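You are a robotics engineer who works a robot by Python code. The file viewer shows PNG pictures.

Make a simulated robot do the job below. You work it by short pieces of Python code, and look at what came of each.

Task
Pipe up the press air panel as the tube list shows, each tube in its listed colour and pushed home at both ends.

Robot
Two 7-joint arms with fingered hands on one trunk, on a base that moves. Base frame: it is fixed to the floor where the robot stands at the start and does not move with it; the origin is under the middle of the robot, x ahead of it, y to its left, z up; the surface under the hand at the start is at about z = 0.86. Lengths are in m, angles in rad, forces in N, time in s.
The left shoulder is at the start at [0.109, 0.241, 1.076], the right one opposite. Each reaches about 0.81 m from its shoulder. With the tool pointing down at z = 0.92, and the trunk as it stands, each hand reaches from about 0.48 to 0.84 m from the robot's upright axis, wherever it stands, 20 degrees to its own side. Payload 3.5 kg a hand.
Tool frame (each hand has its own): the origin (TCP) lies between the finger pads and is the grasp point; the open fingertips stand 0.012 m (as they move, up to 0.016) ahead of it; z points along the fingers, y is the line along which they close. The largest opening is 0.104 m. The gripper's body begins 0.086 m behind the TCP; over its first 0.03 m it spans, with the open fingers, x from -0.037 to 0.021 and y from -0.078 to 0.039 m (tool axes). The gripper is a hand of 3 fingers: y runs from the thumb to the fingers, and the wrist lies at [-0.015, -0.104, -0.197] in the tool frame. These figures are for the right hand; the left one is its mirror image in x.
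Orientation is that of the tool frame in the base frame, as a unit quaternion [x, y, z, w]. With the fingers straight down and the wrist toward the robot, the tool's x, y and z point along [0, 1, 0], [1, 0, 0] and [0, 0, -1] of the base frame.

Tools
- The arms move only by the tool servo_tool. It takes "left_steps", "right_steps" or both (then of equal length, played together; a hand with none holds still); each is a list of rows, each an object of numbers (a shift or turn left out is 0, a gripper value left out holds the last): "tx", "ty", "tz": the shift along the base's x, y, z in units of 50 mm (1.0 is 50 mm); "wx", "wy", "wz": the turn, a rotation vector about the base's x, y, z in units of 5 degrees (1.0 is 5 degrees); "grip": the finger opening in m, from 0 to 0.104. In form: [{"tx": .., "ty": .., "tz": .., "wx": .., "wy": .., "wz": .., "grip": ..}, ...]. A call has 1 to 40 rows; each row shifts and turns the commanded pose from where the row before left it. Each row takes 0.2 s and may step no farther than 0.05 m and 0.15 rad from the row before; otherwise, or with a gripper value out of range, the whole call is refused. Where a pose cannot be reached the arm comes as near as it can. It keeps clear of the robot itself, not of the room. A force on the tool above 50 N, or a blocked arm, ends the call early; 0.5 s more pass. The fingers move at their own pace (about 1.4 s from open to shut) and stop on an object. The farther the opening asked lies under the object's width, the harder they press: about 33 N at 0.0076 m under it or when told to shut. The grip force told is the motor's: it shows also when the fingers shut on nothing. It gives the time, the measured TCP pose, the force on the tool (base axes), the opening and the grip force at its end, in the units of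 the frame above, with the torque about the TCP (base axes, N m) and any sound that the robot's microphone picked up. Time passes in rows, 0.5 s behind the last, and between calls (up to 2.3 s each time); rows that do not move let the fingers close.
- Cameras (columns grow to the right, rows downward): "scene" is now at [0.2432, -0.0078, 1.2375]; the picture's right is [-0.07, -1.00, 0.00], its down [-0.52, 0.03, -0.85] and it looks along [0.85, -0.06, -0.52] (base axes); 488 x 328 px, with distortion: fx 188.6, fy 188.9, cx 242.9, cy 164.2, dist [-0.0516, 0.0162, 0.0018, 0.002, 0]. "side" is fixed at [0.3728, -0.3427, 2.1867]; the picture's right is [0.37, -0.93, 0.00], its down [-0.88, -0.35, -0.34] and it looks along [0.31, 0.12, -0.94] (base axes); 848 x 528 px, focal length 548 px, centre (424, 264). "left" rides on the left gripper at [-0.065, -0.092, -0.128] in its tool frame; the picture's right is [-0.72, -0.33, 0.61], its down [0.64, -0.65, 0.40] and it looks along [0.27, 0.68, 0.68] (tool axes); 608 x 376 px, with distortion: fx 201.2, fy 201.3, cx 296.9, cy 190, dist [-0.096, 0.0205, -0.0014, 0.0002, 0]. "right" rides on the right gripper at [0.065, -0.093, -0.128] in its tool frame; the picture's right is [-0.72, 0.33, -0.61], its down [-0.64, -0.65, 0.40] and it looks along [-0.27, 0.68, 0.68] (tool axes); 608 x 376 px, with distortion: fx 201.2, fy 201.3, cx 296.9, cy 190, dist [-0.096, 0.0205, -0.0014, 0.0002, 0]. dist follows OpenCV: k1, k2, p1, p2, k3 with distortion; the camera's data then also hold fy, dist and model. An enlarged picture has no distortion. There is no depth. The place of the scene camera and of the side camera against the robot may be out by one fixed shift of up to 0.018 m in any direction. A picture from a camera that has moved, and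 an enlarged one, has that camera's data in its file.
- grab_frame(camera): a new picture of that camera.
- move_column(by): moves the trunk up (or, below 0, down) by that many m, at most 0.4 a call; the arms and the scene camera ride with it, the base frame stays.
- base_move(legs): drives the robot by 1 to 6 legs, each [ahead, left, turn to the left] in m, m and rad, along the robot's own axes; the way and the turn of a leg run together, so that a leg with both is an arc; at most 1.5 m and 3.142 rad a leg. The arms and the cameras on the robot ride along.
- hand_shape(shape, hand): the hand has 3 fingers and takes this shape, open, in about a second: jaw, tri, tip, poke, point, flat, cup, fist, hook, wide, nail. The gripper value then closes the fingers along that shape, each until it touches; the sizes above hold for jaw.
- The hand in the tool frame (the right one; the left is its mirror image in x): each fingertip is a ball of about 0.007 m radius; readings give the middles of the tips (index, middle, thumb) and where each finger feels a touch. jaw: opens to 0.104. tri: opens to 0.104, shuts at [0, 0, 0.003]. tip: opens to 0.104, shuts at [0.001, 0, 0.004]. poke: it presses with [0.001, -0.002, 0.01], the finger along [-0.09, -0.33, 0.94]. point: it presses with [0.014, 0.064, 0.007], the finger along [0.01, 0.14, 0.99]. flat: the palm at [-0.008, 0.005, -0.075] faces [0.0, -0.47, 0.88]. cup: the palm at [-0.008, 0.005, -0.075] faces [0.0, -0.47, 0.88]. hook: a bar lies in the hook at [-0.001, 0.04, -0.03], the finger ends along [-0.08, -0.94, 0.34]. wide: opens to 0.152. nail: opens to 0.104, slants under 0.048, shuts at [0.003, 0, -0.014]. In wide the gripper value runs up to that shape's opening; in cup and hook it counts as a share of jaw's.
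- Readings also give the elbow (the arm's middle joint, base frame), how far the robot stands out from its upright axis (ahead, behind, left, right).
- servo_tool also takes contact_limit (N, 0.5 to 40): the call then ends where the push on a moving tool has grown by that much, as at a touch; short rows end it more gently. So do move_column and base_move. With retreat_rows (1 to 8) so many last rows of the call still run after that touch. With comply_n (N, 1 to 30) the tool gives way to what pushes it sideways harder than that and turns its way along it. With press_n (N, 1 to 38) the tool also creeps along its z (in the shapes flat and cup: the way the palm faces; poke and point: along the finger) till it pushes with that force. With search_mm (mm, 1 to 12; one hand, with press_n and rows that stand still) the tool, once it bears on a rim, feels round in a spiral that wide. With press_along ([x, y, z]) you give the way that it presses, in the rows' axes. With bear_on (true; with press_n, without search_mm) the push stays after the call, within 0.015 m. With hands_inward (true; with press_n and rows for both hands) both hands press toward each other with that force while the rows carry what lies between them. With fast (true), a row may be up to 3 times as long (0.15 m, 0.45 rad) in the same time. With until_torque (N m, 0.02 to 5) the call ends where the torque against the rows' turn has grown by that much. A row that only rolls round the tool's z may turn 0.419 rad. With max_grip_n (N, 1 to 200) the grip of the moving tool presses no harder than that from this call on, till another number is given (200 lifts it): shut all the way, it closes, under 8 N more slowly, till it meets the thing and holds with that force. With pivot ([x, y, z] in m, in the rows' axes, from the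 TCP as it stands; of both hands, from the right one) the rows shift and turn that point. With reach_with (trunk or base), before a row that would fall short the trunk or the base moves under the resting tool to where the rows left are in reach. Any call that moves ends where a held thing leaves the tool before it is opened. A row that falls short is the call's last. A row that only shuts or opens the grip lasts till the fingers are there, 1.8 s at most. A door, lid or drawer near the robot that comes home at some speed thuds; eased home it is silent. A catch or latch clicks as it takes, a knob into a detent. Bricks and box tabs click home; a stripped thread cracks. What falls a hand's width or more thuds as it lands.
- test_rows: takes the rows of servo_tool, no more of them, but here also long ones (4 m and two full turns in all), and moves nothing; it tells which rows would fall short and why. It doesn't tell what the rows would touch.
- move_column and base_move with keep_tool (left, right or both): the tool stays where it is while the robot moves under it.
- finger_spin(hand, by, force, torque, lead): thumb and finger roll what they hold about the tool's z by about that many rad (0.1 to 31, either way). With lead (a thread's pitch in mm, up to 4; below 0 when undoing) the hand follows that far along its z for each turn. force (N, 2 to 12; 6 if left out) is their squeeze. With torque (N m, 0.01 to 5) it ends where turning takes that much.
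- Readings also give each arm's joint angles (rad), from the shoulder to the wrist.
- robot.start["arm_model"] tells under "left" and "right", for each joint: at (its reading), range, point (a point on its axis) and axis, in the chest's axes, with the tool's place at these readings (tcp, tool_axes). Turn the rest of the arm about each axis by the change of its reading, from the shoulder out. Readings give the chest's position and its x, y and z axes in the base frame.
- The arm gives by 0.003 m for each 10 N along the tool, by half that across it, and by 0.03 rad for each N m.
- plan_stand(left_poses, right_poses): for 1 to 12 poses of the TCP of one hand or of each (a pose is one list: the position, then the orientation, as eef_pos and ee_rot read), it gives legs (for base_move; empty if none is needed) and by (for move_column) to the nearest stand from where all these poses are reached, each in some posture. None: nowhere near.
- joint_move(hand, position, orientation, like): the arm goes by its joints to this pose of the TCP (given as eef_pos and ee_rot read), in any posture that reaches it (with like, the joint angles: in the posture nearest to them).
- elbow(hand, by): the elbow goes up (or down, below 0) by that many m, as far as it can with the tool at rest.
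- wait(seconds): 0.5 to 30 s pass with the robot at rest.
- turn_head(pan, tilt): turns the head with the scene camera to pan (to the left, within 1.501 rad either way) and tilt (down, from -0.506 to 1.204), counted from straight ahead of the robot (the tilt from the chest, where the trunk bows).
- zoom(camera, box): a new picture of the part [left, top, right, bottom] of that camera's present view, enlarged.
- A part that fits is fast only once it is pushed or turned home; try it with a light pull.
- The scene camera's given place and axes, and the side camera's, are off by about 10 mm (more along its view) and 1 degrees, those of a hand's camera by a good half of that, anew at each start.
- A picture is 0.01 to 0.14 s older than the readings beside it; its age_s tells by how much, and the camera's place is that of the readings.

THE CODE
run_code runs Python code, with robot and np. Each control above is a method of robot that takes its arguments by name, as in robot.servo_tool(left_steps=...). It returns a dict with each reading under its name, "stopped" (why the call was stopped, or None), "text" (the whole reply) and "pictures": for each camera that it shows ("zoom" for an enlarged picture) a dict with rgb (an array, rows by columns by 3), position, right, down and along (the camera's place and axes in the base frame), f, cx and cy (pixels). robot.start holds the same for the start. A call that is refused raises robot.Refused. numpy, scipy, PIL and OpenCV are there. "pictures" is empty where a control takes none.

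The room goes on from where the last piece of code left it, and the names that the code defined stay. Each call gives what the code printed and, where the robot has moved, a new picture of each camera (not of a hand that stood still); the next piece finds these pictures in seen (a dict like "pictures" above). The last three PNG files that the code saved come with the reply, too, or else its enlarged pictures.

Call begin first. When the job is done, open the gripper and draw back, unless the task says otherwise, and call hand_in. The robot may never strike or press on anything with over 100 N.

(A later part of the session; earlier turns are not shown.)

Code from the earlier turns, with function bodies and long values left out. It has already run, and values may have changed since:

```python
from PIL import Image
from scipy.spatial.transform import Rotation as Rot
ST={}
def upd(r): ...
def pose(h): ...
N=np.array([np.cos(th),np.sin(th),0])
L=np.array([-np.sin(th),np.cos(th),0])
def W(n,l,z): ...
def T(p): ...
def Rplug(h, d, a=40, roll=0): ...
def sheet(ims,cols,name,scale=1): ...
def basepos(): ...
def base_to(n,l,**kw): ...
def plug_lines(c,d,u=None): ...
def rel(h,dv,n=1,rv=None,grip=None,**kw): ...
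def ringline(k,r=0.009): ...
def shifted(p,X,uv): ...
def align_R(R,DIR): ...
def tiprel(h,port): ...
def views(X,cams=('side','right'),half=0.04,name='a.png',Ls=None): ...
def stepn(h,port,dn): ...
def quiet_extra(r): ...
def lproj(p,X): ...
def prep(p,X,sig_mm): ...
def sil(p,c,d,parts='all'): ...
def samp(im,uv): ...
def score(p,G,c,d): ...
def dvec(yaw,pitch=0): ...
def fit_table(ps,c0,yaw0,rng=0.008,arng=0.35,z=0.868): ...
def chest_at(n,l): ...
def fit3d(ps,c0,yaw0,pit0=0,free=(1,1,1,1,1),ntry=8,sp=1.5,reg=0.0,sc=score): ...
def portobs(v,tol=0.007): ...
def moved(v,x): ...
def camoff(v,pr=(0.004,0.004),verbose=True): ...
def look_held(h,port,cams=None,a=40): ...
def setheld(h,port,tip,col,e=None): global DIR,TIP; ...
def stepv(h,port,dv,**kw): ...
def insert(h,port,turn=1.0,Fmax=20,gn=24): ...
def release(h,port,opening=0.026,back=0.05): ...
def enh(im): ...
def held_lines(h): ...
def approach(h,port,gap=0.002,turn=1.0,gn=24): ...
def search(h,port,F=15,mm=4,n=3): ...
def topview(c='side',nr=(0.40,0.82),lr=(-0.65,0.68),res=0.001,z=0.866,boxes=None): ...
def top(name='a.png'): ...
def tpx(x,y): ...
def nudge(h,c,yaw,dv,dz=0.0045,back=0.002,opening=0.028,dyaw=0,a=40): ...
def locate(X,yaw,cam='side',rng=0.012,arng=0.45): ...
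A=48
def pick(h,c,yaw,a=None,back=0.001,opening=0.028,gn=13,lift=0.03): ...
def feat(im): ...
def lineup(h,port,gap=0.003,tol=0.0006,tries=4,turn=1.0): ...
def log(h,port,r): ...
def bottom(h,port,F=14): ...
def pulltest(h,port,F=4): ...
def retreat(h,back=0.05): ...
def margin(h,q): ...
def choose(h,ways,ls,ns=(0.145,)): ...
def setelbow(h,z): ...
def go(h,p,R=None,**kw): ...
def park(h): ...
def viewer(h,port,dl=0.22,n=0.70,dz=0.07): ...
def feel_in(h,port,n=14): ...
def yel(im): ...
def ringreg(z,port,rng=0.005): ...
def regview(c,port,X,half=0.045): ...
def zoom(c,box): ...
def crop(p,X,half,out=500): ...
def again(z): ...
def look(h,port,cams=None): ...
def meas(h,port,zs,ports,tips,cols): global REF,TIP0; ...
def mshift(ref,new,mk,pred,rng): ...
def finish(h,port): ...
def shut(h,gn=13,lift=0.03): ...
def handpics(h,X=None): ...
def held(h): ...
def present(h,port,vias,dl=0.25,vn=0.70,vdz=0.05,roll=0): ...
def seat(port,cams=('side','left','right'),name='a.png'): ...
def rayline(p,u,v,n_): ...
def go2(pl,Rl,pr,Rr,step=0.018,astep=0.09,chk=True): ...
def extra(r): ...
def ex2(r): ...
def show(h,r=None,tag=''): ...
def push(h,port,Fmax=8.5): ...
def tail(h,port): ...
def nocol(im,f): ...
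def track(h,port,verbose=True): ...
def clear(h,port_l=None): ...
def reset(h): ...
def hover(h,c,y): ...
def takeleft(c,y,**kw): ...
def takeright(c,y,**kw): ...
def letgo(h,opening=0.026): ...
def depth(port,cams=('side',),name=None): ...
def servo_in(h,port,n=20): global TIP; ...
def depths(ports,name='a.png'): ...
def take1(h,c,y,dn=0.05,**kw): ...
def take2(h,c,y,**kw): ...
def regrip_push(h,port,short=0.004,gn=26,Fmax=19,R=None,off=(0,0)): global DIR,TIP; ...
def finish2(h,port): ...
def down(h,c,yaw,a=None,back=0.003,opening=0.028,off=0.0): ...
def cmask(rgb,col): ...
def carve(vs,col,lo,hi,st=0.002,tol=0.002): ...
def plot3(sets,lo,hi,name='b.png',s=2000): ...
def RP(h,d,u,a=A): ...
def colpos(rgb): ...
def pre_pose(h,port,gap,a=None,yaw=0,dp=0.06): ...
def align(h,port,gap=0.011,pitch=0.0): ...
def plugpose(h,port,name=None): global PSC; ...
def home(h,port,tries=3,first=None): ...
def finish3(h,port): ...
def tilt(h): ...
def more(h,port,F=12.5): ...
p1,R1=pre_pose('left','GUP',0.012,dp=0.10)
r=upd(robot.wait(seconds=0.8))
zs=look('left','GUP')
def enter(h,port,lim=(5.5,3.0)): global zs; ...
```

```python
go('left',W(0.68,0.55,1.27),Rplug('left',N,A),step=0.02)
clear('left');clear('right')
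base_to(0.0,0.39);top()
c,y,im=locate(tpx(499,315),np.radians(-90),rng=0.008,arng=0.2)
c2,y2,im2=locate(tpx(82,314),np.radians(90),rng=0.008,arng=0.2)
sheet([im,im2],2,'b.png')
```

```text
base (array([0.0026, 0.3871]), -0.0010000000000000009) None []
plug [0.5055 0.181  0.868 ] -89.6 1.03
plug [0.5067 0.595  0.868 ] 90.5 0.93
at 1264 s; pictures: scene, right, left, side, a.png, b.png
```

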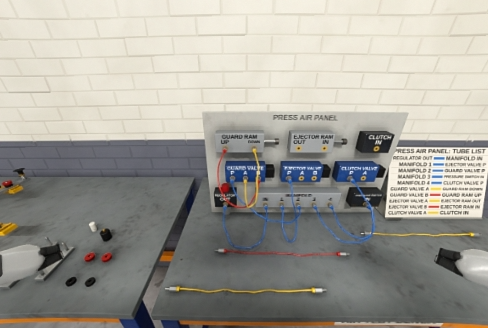

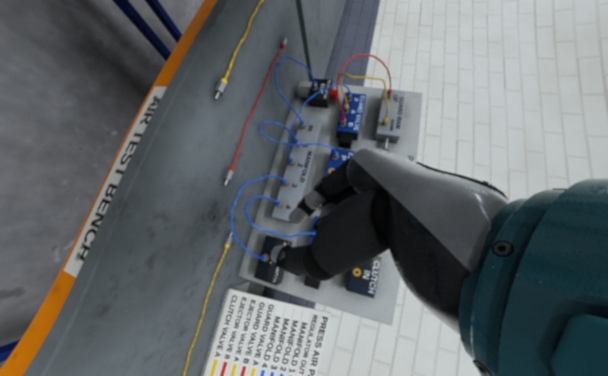

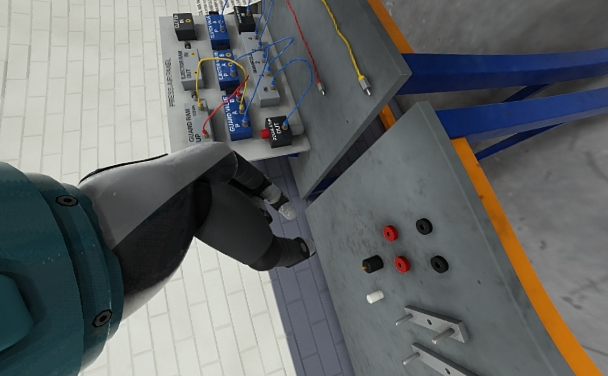

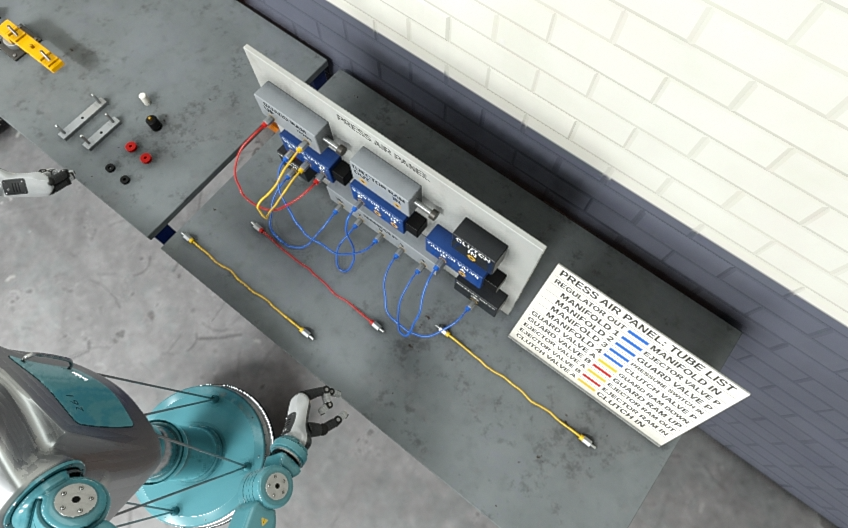

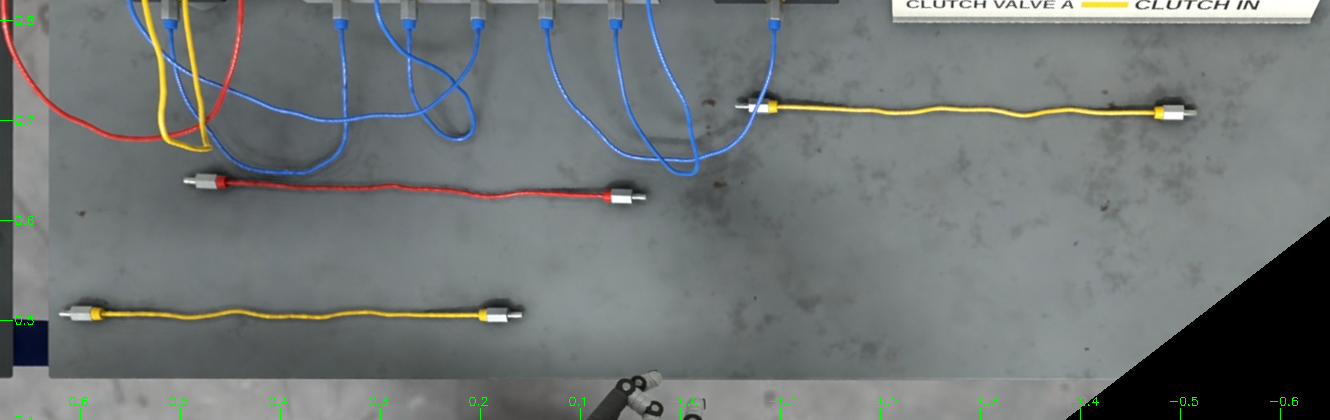

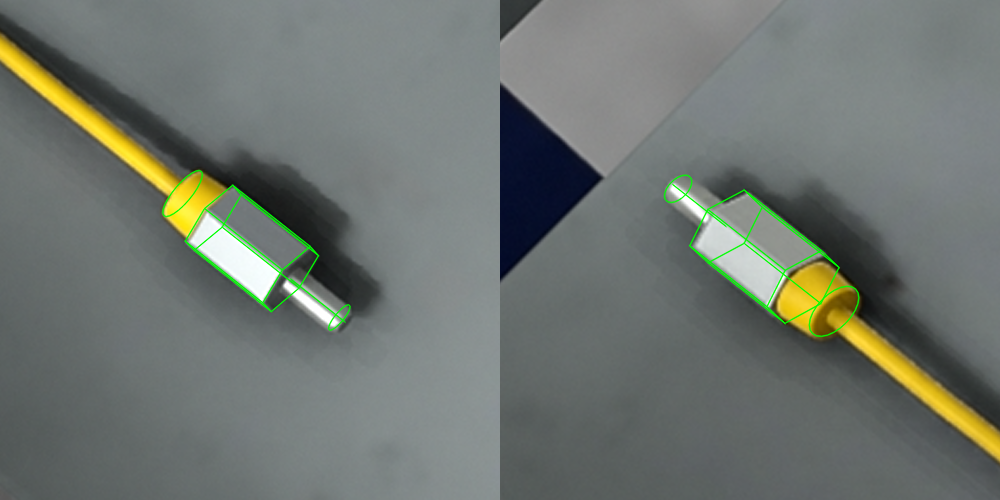

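```python
take1('left',c2,y2,dn=0.05);upd(robot.wait(seconds=1.5))
c,y,im=locate(c+0.008*L,np.radians(-90),rng=0.016,arng=0.25)
Image.fromarray(im).save('b.png');top()
```

```text
down left T [0.5096 0.5907 0.8703] F [ 1.7 -0.4  1.6] w 0.0276 gf 0.0  [' [[-0.0029, 0.0226, 0.0133], -, [-0.003, -0.0246, 0.0113]]'] 
   aim [0.5068 0.5898 0.8708]
shut left T [0.5093 0.5904 0.8706] F [0.5 0.4 1.5] w 0.0144 gf 5.6   
lift left T [0.5068 0.591  0.899 ] F [-0.2  0.5 -0.6] w 0.0131 gf 5.8  [' [[-0.0011, 0.0064, 0.0038], -, [0.0002, -0.0092, 0.0036]]'] 
plug [0.5044 0.1992 0.868 ] -89.7 1.03
at 1279 s; pictures: scene, left, side, b.png, a.png
```

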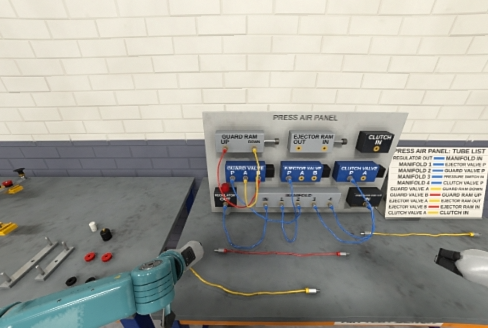

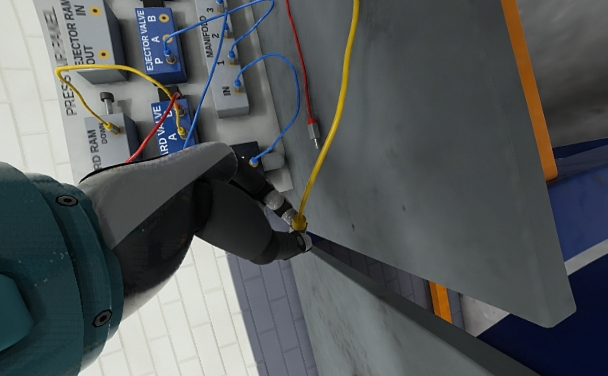

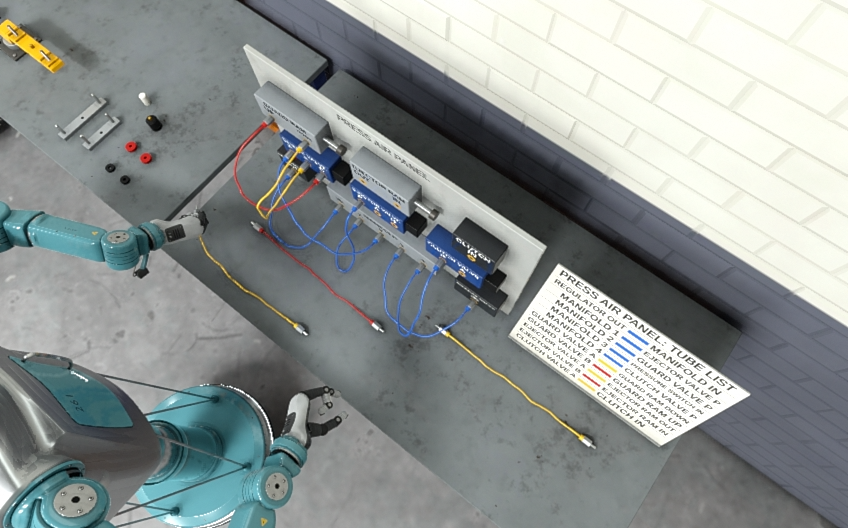

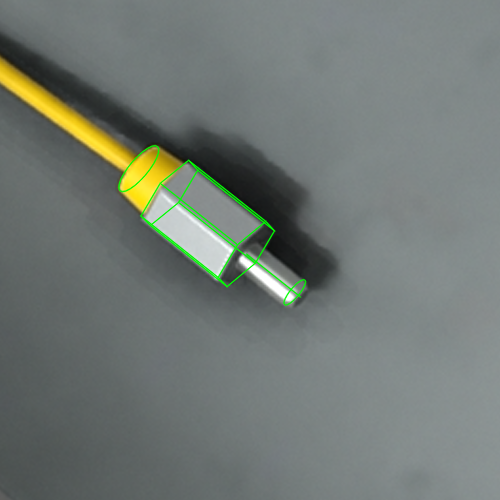

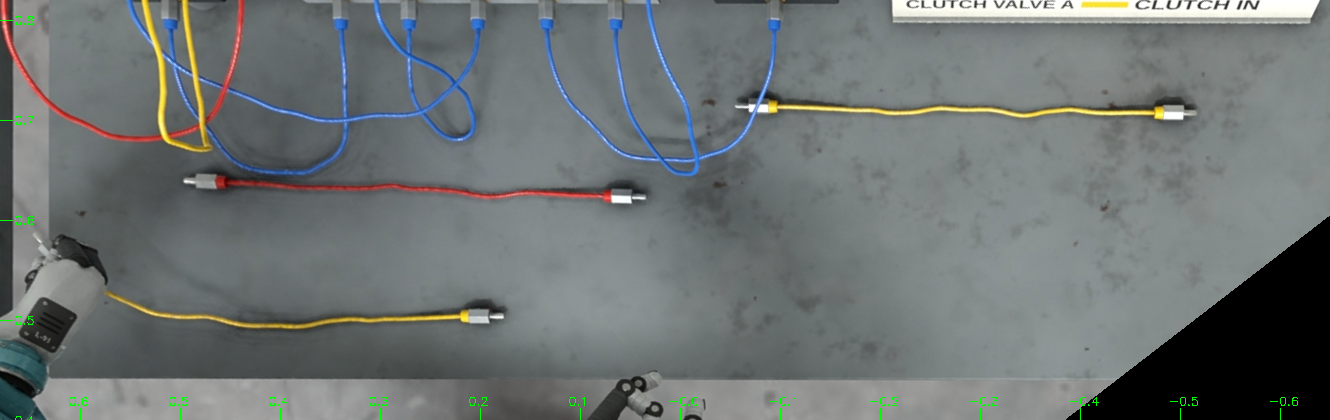

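```python
take2('right',c,y)
b=basepos()[0]
go2(W(0.55,b[1]+0.11,1.235),Rplug('left',N,A),W(0.55,b[1]-0.11,1.11),Rplug('right',N,A))
base_to(0.0,0.275);held('left');held('right')
base_to(0.145,0.275);held('left');held('right')
p1,R1=pre_pose('right','EA',0.012)
go2(W(0.70,0.375,1.23),Rplug('left',N,A),p1-0.018*N,R1,step=0.01)
go('right',p1,R1,step=0.006);r=upd(robot.wait(seconds=0.8));show('right',r);zs=look('right','EA')
```

```text
down right T [0.5056 0.2054 0.8713] F [-0.2  0.6  2. ] w 0.0245 gf 0.2  [' [[0.0028, 0.0226, 0.0128], -, [0.0027, -0.0247, 0.0123]]'] 
   aim [0.5044 0.2044 0.8708]
shut right T [0.5056 0.2058 0.8712] F [ 1.1 -0.6  2. ] w 0.0107 gf 13.1   
lift right T [0.5047 0.2049 0.8991] F [ 0.2 -0.1  0.2] w 0.0085 gf 6.2  [' [[0.0007, 0.0057, 0.004], -, [-0.0003, -0.0086, 0.0031]]'] 
go2 [0.546 0.558 0.984] [0.519 0.22  0.986] F [-0.3 -0.5 -0.6] [ 0.6  0.3 -0.9] w 0.011 0.0085  
go2 [0.532 0.535 1.07 ] [0.534 0.245 1.071] F [ 1.  -0.  -0.1] [-0.2  1.   0.9] w 0.011 0.0085  
go2 [0.55  0.497 1.236] [0.55  0.277 1.109] F [ 0.4  0.4 -0.1] [ 1.1  0.1 -0.3] w 0.011 0.0068  
base (array([0.0018, 0.2746]), 0.0010000000000000009) None []
base (array([0.1447, 0.2785]), 0.0010000000000000009) None []
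go2 [0.7   0.377 1.23 ] [0.741 0.176 1.063] F [-0.  -0.2 -0.8] [-0.6  0.   0.2] w 0.011 0.0086  
 right T [0.7598 0.1769 1.0641] F [ 0.6 -1.3 -0.8] w 0.0076 gf 6.3
at 1305 s; pictures: scene, right, left, side, a.png
```

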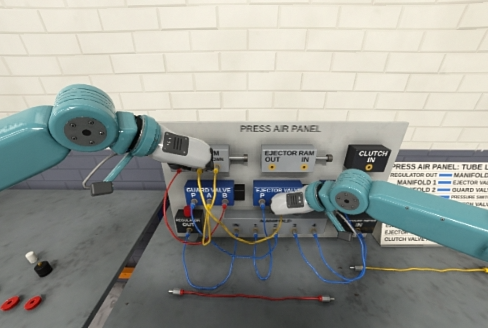

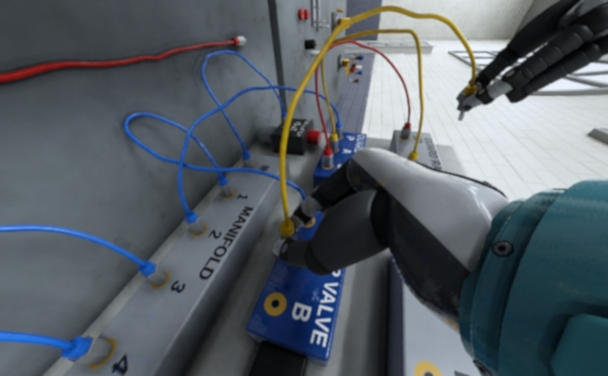

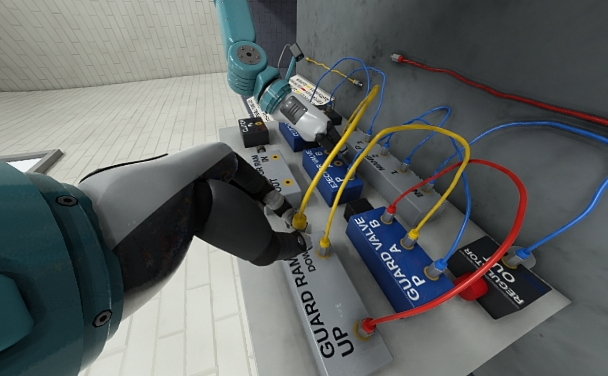

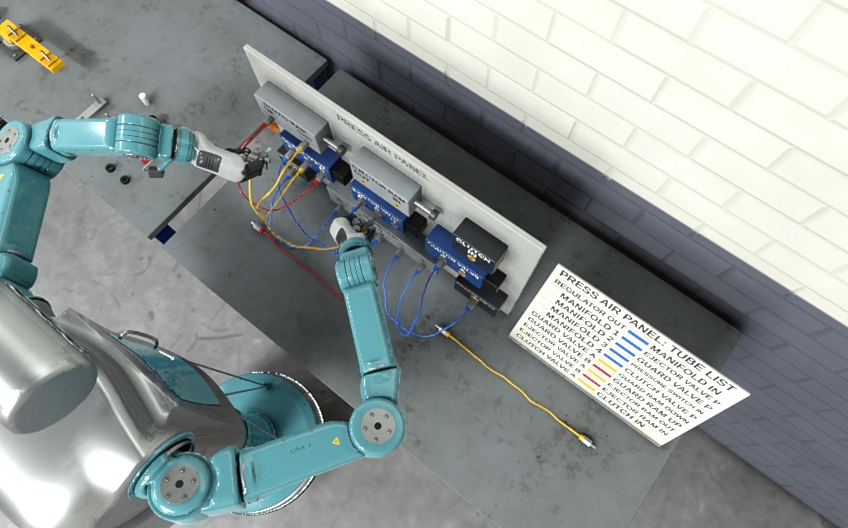

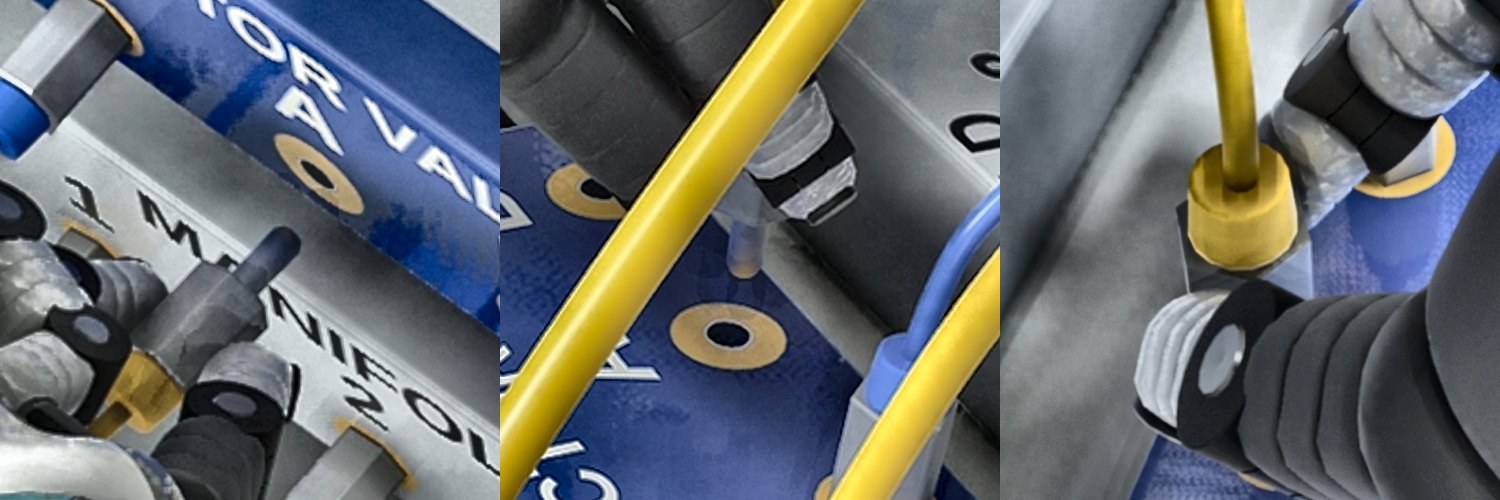

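```python
def swivel(h,axis,deg):
    p,R=pose(h);cam=p+R@np.array([0.065*(1 if h=='right' else -1),-0.092,-0.128]);Q=Rot.from_rotvec(np.radians(deg)*np.array(axis)).as_matrix()
    go(h,cam+Q@(p-cam),Q@R,step=0.008,astep=0.04)
swivel('left',-L,7);held('left');r=upd(robot.wait(seconds=1.5));show('right',r);zs=look('right','EA')
```

```text
right T [0.7598 0.1769 1.0641] F [-0.6 -0.8 -1.1] w 0.0076 gf 6.1
at 1308 s; pictures: scene, left, side, a.png
```

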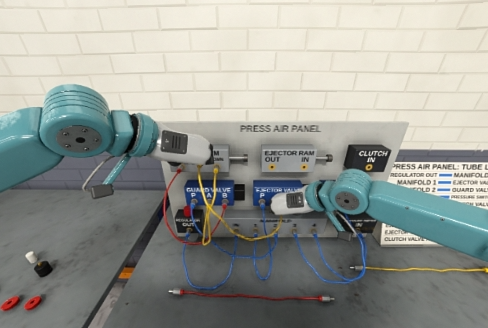

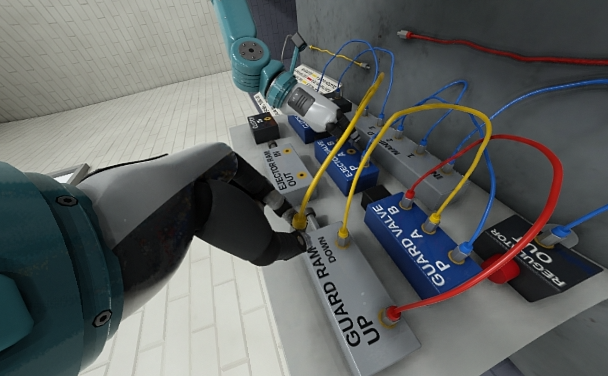

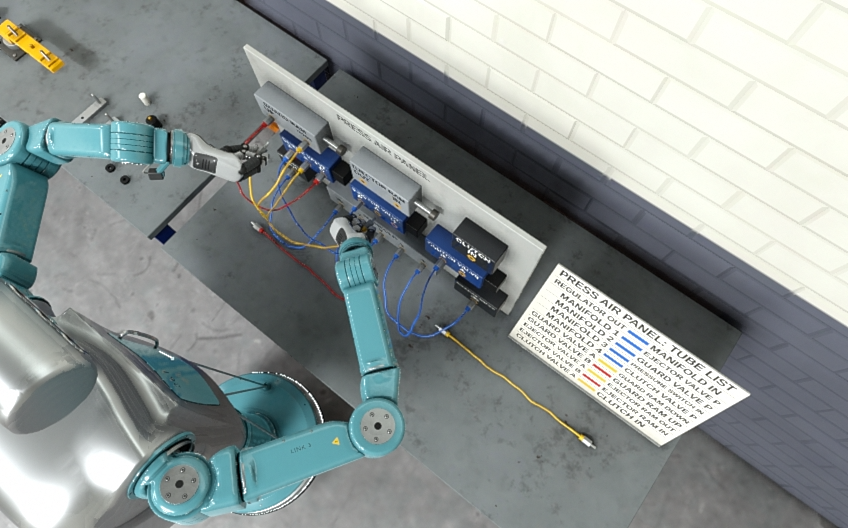

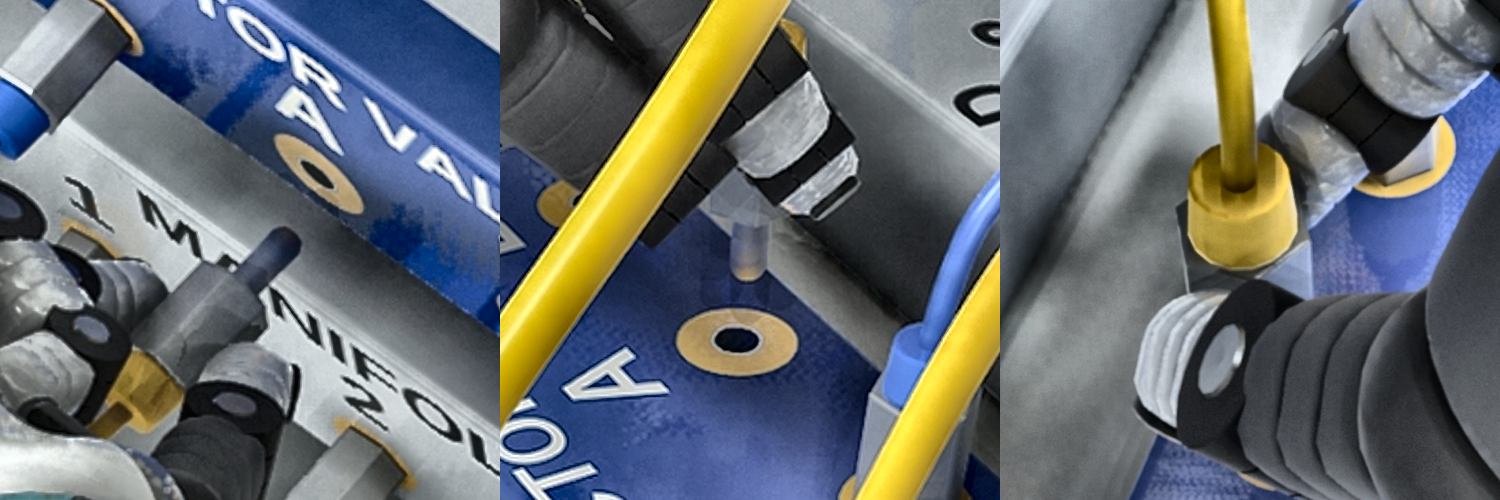

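```python
NOCOL={'left'}
meas('right','EA',zs,[(319,175),(237,340),None],[(291,235),(249,272),None],[(128,405),None,(241,181)])
print(enter('right','EA'))
```

```text
tip-port [-0.0107 -0.0024 -0.0025] len 0.0411 yaw,pitch [-1.  -4.1] TIP [-0.0171 -0.0033  0.0243] (array([0., 0.]), array([0.0001, 0.0001]))
aligning
 right T [0.7601 0.1782 1.0644] F [-0.5 -0.7 -0.7] w 0.0076 gf 5.9   
None
at 1309 s; pictures: scene, right, side, a.png
```

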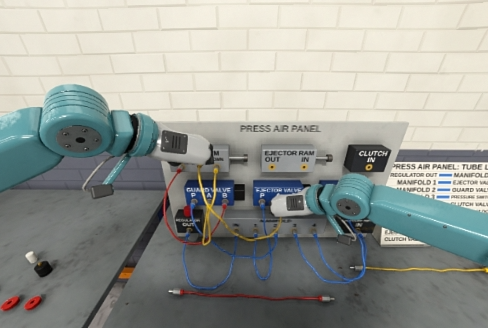

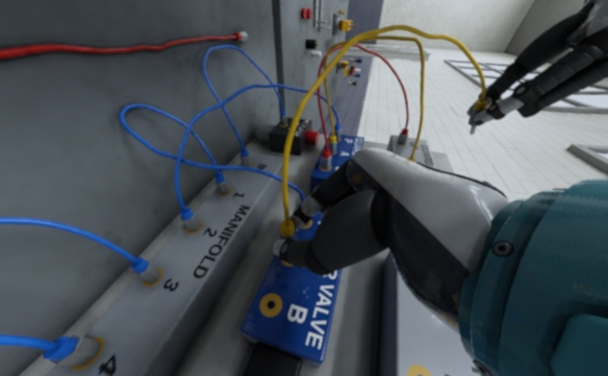

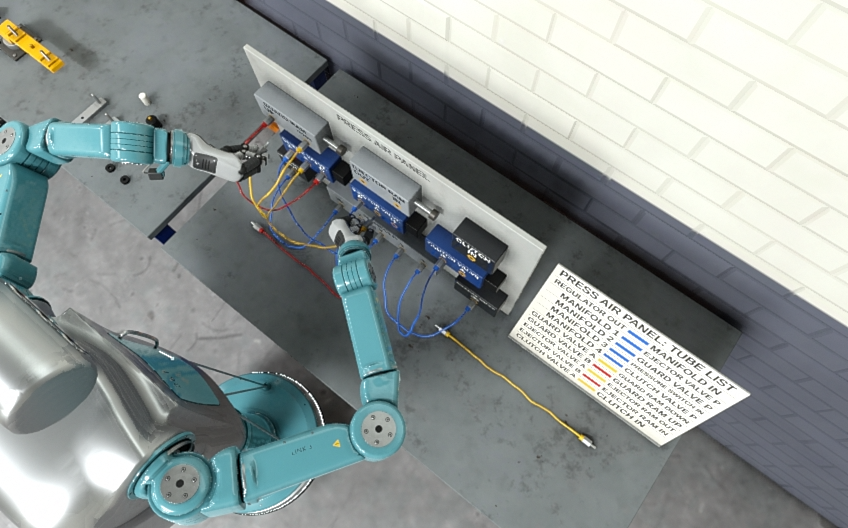

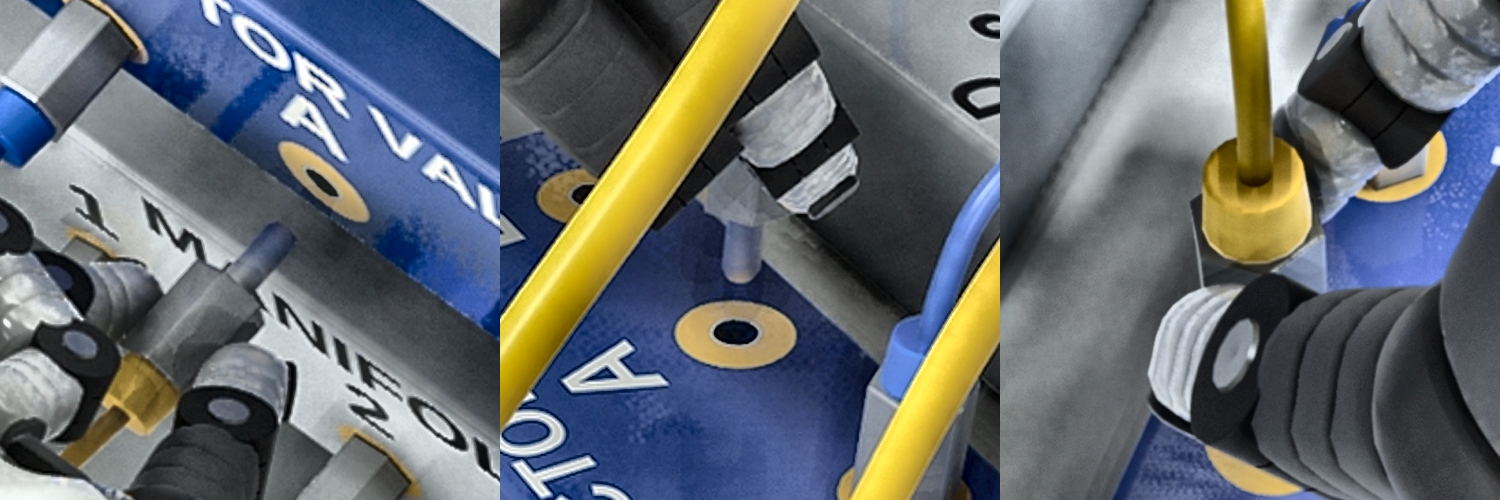

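```python
meas('right','EA',zs,[(324,182),(235,333),None],[(285,231),(241,274),None],[(122,409),None,(255,175)])
print(enter('right','EA'))
```

```text
tip-port [-0.0109 -0.0005 -0.0003] len 0.0419 yaw,pitch [-0.1 -2.9] TIP [-0.0168 -0.003   0.0235] (array([0., 0.]), array([0.0001, 0.0001]))
   seen [-10.9  -0.5  -0.3] read [-10.9  -0.5  -0.3] 1.0 0.0 Fn -0.5 0.0076
   seen [-2.7  0.7 -1.1] read [-3.2 -0.6 -0.2] 0.79 0.2 Fn -0.3 0.0076
   seen [-1.2 -0.3 -0.9] read [-1.7  0.3  0.4] 0.77 0.3 Fn 0.9 0.0076
   seen [-1.9 -0.3 -0.5] read [-3.  -0.1  1.4] 0.8 0.1 Fn -0.2 0.0076
   seen [-0.5 -0.3  0.2] read [-0.5 -0.9  0.8] 0.76 0.4 Fn 0.0 0.0076
   seen [2.1 0.5 0.6] read [ 1.1 -0.3  1.8] 0.68 0.3 Fn -0.6 0.0076
   seen [3.2 0.6 0.3] read [2.  0.2 1.2] 0.67 0.5 Fn -0.6 0.0076
   seen [4.7 0.9 0.8] read [2.9 0.5 2.4] 0.61 0.6 Fn -1.2 0.0081
   [8.9 0.4 0. ] [-2.2  0.3  0. ] 0.0085 15.0  
   [10.7 -1.2 -0.2] [-5.1 -2.2  0.5] 0.0075 14.8  
   [12.3 -1.9  0.8] [-6.1 -2.4  1.9] 0.0075 14.8  
   [11.1  0.3 -0.6] [-7.8 -0.2  0. ] 0.0078 14.9  
   [13.1  0.6 -0.7] [-10.9  -0.3  -0.5] 0.008 14.7  
push short
   [13.4  0.6 -0.6] [-12.3  -1.2   0.1] 0.008 15.2  
   seen [11.   1.8  1.6] read [13.4  0.6 -0.6] 0.3 1.9 Fn -12.3 0.008
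open right T [0.7821 0.1791 1.0664] F [ 0.6  0.6 -0.4] w 0.0257 gf 0.0   
   short 5.1 yaw -2.2 pitch -1.1 collar off [1.2 0.6] [0.65, 0.63, 0.64]
shut right T [0.767  0.1714 1.0601] F [-3.  -6.9  0.3] w 0.0047 gf 25.8   
level right T [0.7648 0.1708 1.0609] F [-4.1 -6.  -0.2] w 0.0021 gf 26.4   
   [11.   2.6 -0.2] [-6.7 -6.5 -0.2] 0.0019 25.7  
   [11.6  2.2 -0.2] [-8.3 -5.2  0.5] 0.0019 26.3  
   [11.  -0.2  2.1] [-10.9  -5.9  -0.4] 0.0019 26.2  
   [12.4 -0.9  0.4] [-13.8  -4.8  -0.4] 0.0019 26.1  
   [12.2 -0.9  0.4] [-15.9  -4.   -0.6] 0.0019 26.3  
   [12.7 -1.7 -1.6] [-18.7  -4.7  -0.3] 0.0019 25.6  
   [16.7 -3.6  1.1] [-15.4  -3.3   0.6] 0.0019 25.4  ['heard: snap']
open right T [0.7701 0.1697 1.0658] F [-1.6 -2.4  1.6] w 0.0517 gf 0.1   
   pull [(-0.3, 1.6), (-0.1, 3.8), (-0.3, 4.2)]  
back right T [0.7426 0.1765 1.106 ] F [-0.3  1.3 -0.4] w 0.0272 gf 0.2   
True
at 1341 s; pictures: scene, right, side, c.png, b.png
```

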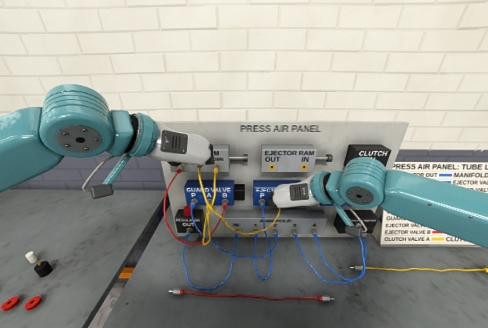

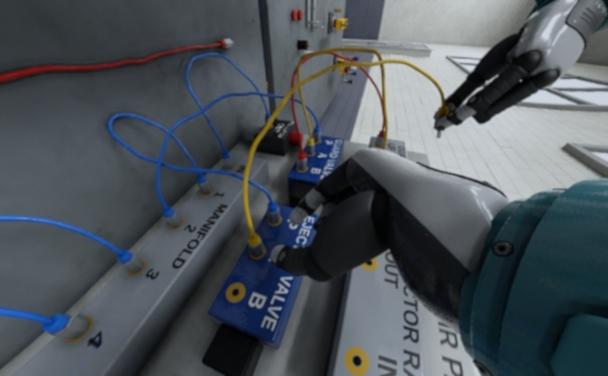

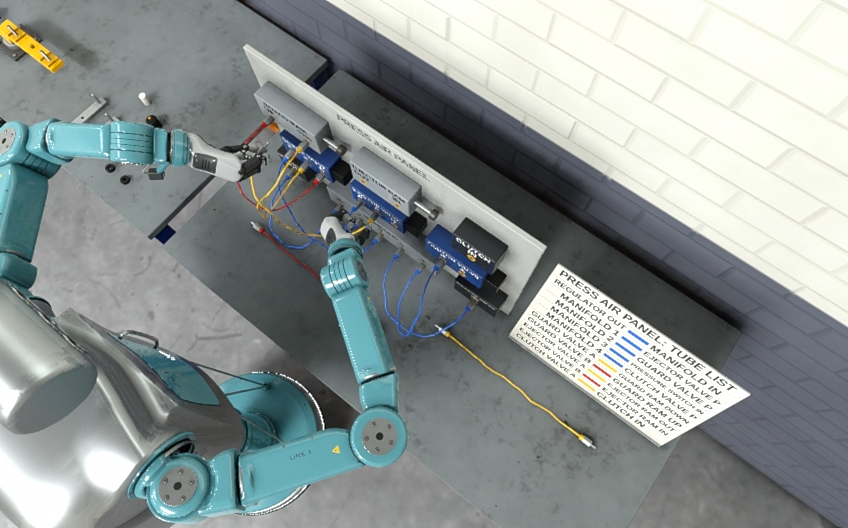

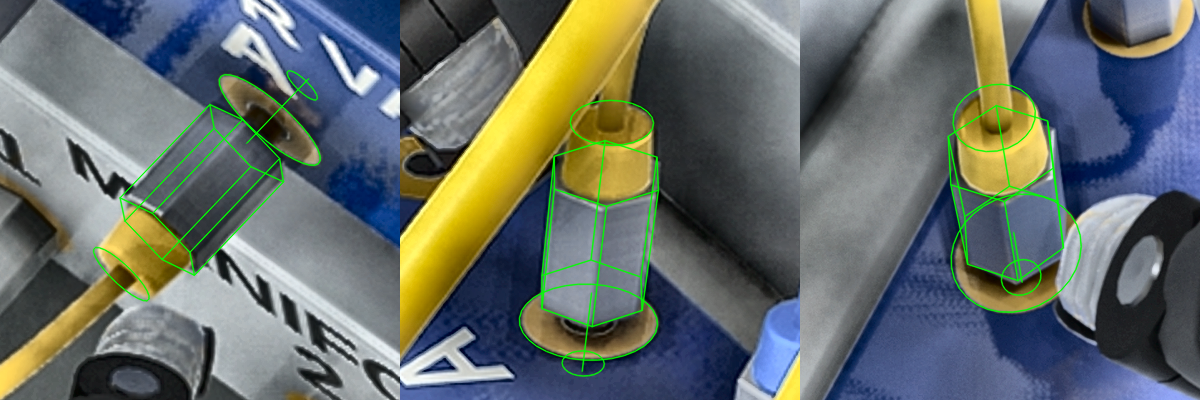

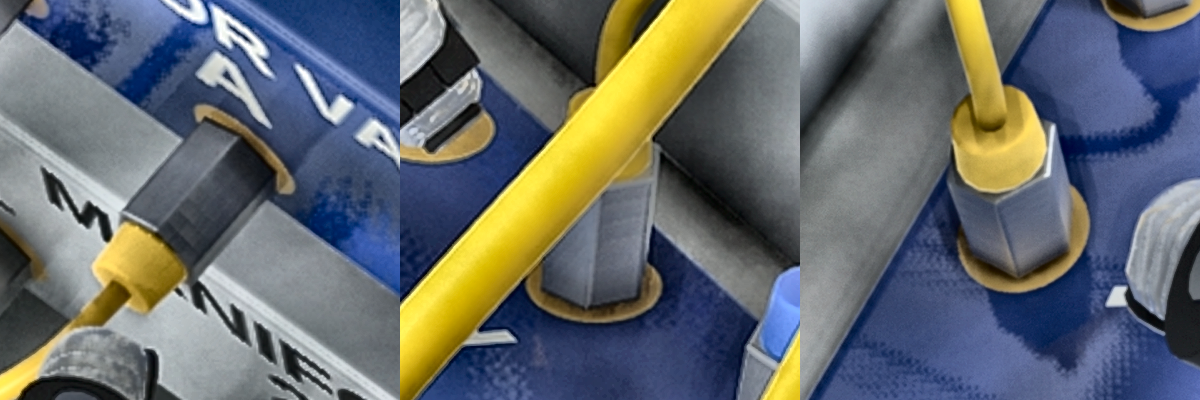

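```python
NOCOL=set()
go('right',W(0.70,0.05,1.19),Rplug('right',N,A),step=0.02);held('left')
base_to(0.145,0.19,keep_tool='left');held('left')
go('right',W(0.70,-0.04,1.26),Rplug('right',N,A),step=0.02)
p1,R1=pre_pose('left','EOUT',0.012,dp=0.10)
go('left',W(0.70,0.23,1.225),R1,step=0.012);held('left')
go('left',p1-0.018*N,R1,step=0.01);go('left',p1,R1,step=0.006);r=upd(robot.wait(seconds=0.8));show('left',r);zs=look('left','EOUT')
```

```text
base (array([0.1437, 0.1832]), 0.0020000000000000018) None []
 left T [0.7624 0.2033 1.184 ] F [ 0.6 -0.2  0.3] w 0.0126 gf 6.0
at 1354 s; pictures: scene, right, left, side, a.png
```

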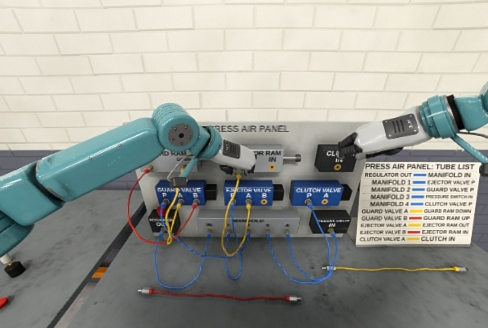

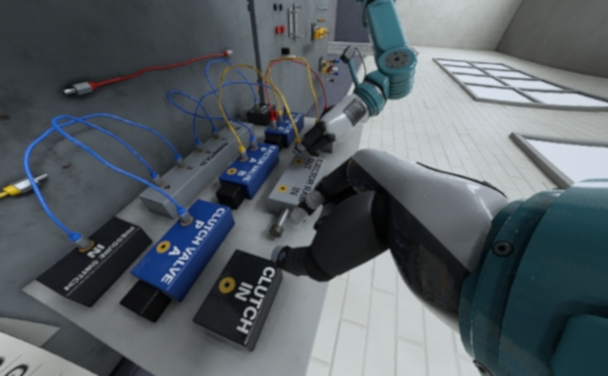

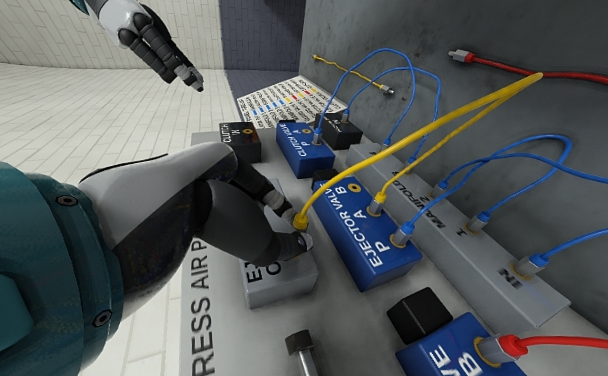

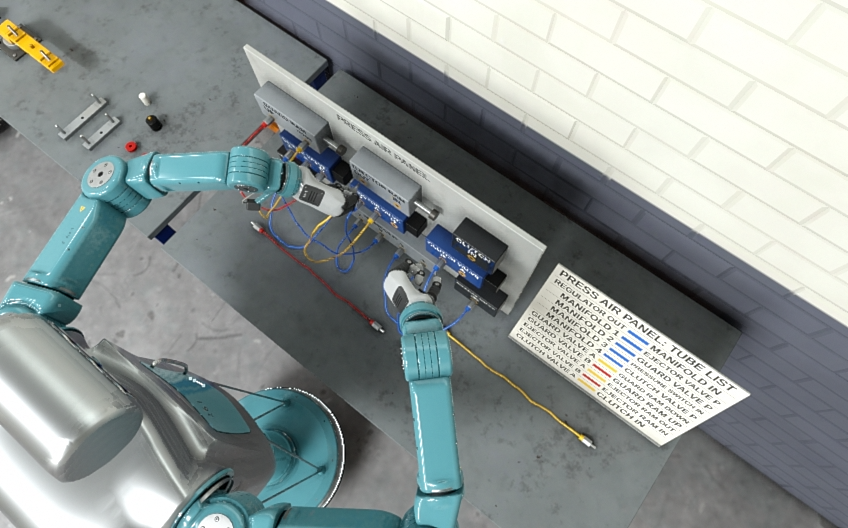

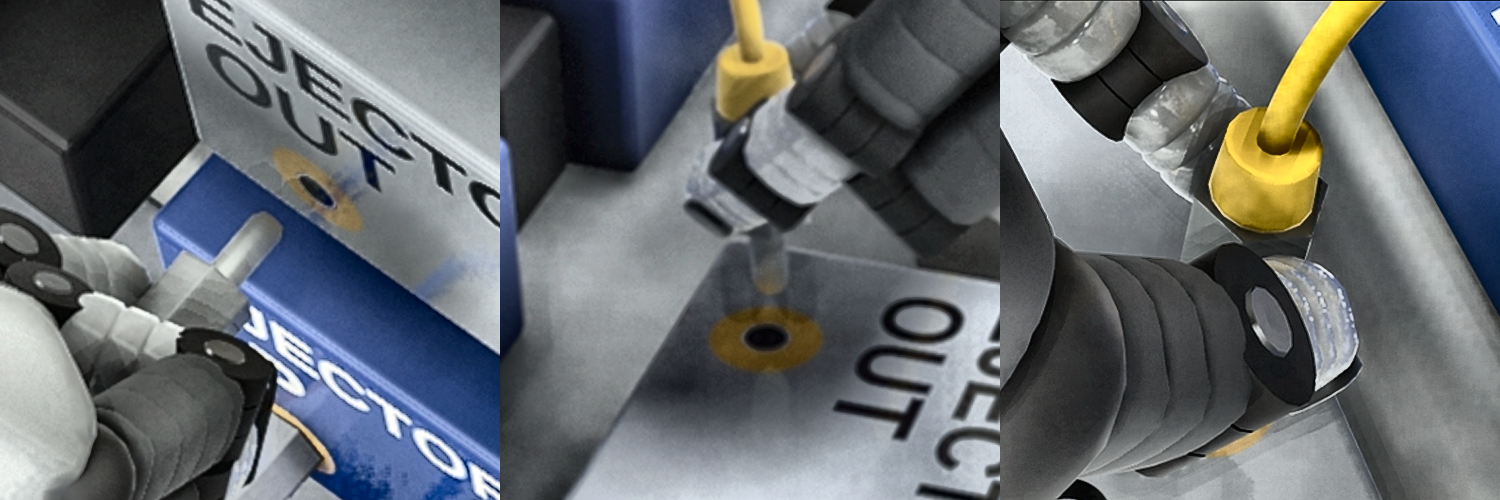

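```python
meas('left','EOUT',zs,[(317,191),(266,338),None],[(270,221),(271,285),None],[None,(252,55),(274,143)])
print(enter('left','EOUT'))
```

```text
tip-port [-0.0091  0.0024  0.0003] len 0.0419 yaw,pitch [0.3 2.9] TIP [0.0188 0.     0.0213] (array([0.0001, 0.0001]), array([0.0001, 0.0001]))
   seen [-9.1  2.3  0.3] read [-9.1  2.4  0.3] 1.0 0.0 Fn 0.6 0.0126
   seen [-1.5 -0.5  0.1] read [-1.5 -0.8  0.8] 0.81 0.0 Fn 0.3 0.0126
   seen [ 0.1 -1.3 -0. ] read [-0.4 -1.4  0.1] 0.79 0.1 Fn 0.2 0.0126
   seen [ 2.1 -1.1 -0.1] read [ 0.7 -2.8 -0.9] 0.77 0.0 Fn 0.3 0.0126
   seen [ 3.1 -1.1  0. ] read [ 3.  -3.2  0.5] 0.71 0.1 Fn -1.2 0.0127
   seen [ 4.9 -1.2  0.2] read [ 3.4 -2.   0.7] 0.66 0.1 Fn -2.0 0.0131
   [ 8.9 -0.2 -0.1] [-2.8  0.7 -0.9] 0.0115 15.5  
   [ 9.4 -0.4  0. ] [-5.1  1.6  1. ] 0.0115 14.7  
   [9.6 1.1 0.1] [-6.9  1.   0.1] 0.0116 15.2  
   [10.7  0.2 -0.2] [-9.5  1.4  1.1] 0.0117 15.7  
push short
   [10.9  0.   1.1] [-11.5   1.    0.4] 0.0116 14.6  
   seen [11.9 -1.2  1.6] read [10.9  0.   1.1] 0.49 0.2 Fn -11.5 0.0116
open left T [0.7815 0.2003 1.183 ] F [-0.1  0.3 -0.5] w 0.0268 gf 0.1   
   short 5.4 yaw 0.2 pitch 1.2 collar off [-0.1 -0.7] [0.73, 0.64, 0.77]
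shut left T [0.767  0.2    1.1841] F [-0.1  0.9 -0.1] w 0.0075 gf 25.6   
   [9.  0.2 0.5] [-2.8  1.4 -0.2] 0.0067 25.6  
   [ 9.2 -0.1  0.4] [-7.4  0.7  0.7] 0.0071 26.3  
   [10.1 -0.9 -1. ] [-9.8  0.7 -0.1] 0.0071 25.8  
   [11.3 -0.8  2. ] [-11.7   1.2  -0.4] 0.0072 25.9  
   [14.5 -1.3 -0.9] [-9.1  1.6  0.2] 0.0072 25.9  ['heard: snap']
   [15.3 -0.6  0.4] [-11.7   1.3  -0.1] 0.0072 25.8  
   [15.4 -0.5  0.5] [-13.    0.1  -0.6] 0.0072 25.6  
   [15.6 -0.6  0.7] [-15.1   1.7  -0.3] 0.0072 26.3  
open left T [0.7703 0.2    1.185 ] F [-0.2  0.6 -0.2] w 0.0259 gf 0.1   
   pull [(-0.5, 2.9), (-1.4, 4.6)]  
back left T [0.7473 0.2008 1.2265] F [-0.5  1.3  0.2] w 0.0274 gf 0.1   
True
at 1382 s; pictures: scene, left, side, c.png, b.png
```

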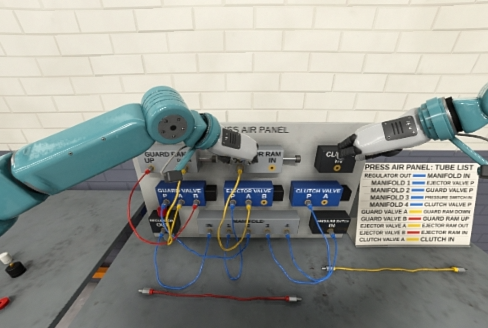

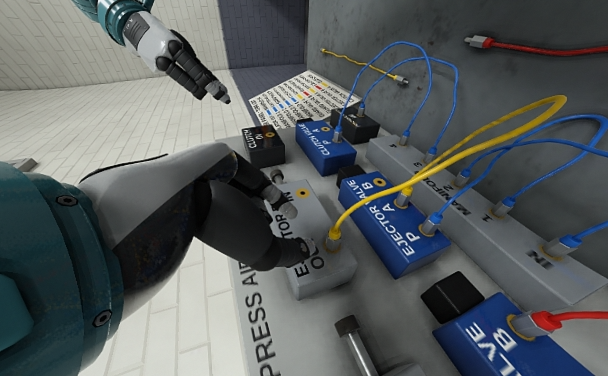

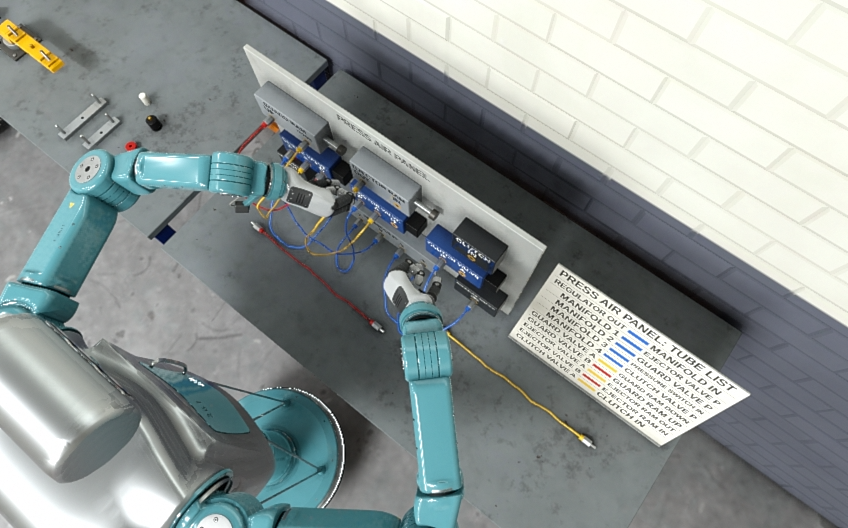

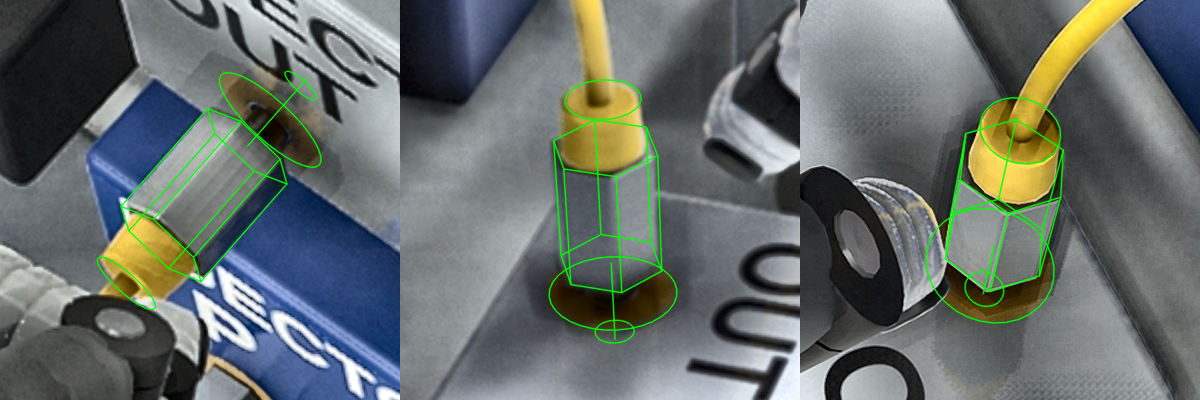

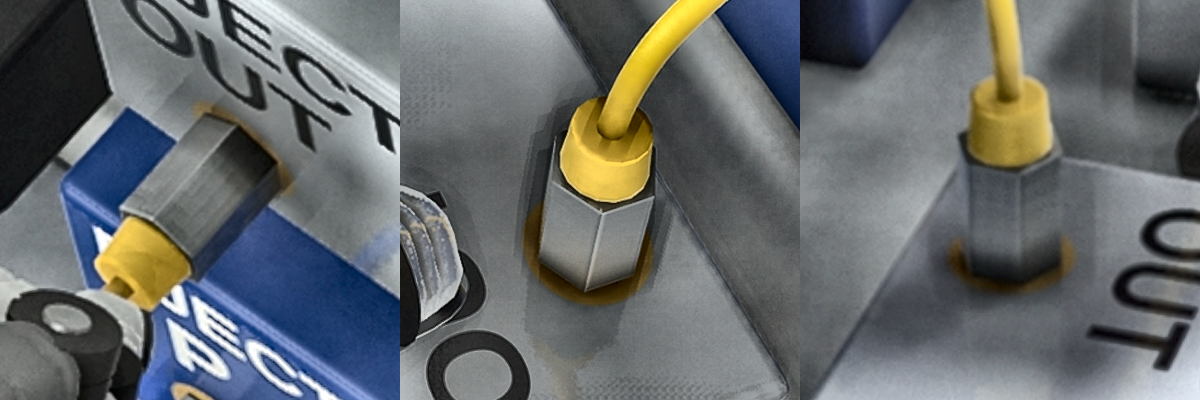

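```python
go('left',W(0.66,0.26,1.28),Rplug('left',N,A),step=0.02)
go('right',W(0.62,-0.10,1.26),Rplug('right',N,A),step=0.02)
base_to(0.03,0.265)
clear('left');clear('right');top()
c,y,im=locate(tpx(623,197),np.radians(-90),rng=0.008,arng=0.2)
c2,y2,im2=locate(tpx(206,181),np.radians(90),rng=0.008,arng=0.2)
sheet([im,im2],2,'b.png')
```

```text
base (array([0.0343, 0.268 ]), 0.0030000000000000027) None []
plug [0.6239 0.0571 0.868 ] -91.7 1.01
plug [0.6386 0.4707 0.868 ] 88.2 0.95
at 1395 s; pictures: scene, right, left, side, a.png, b.png
```

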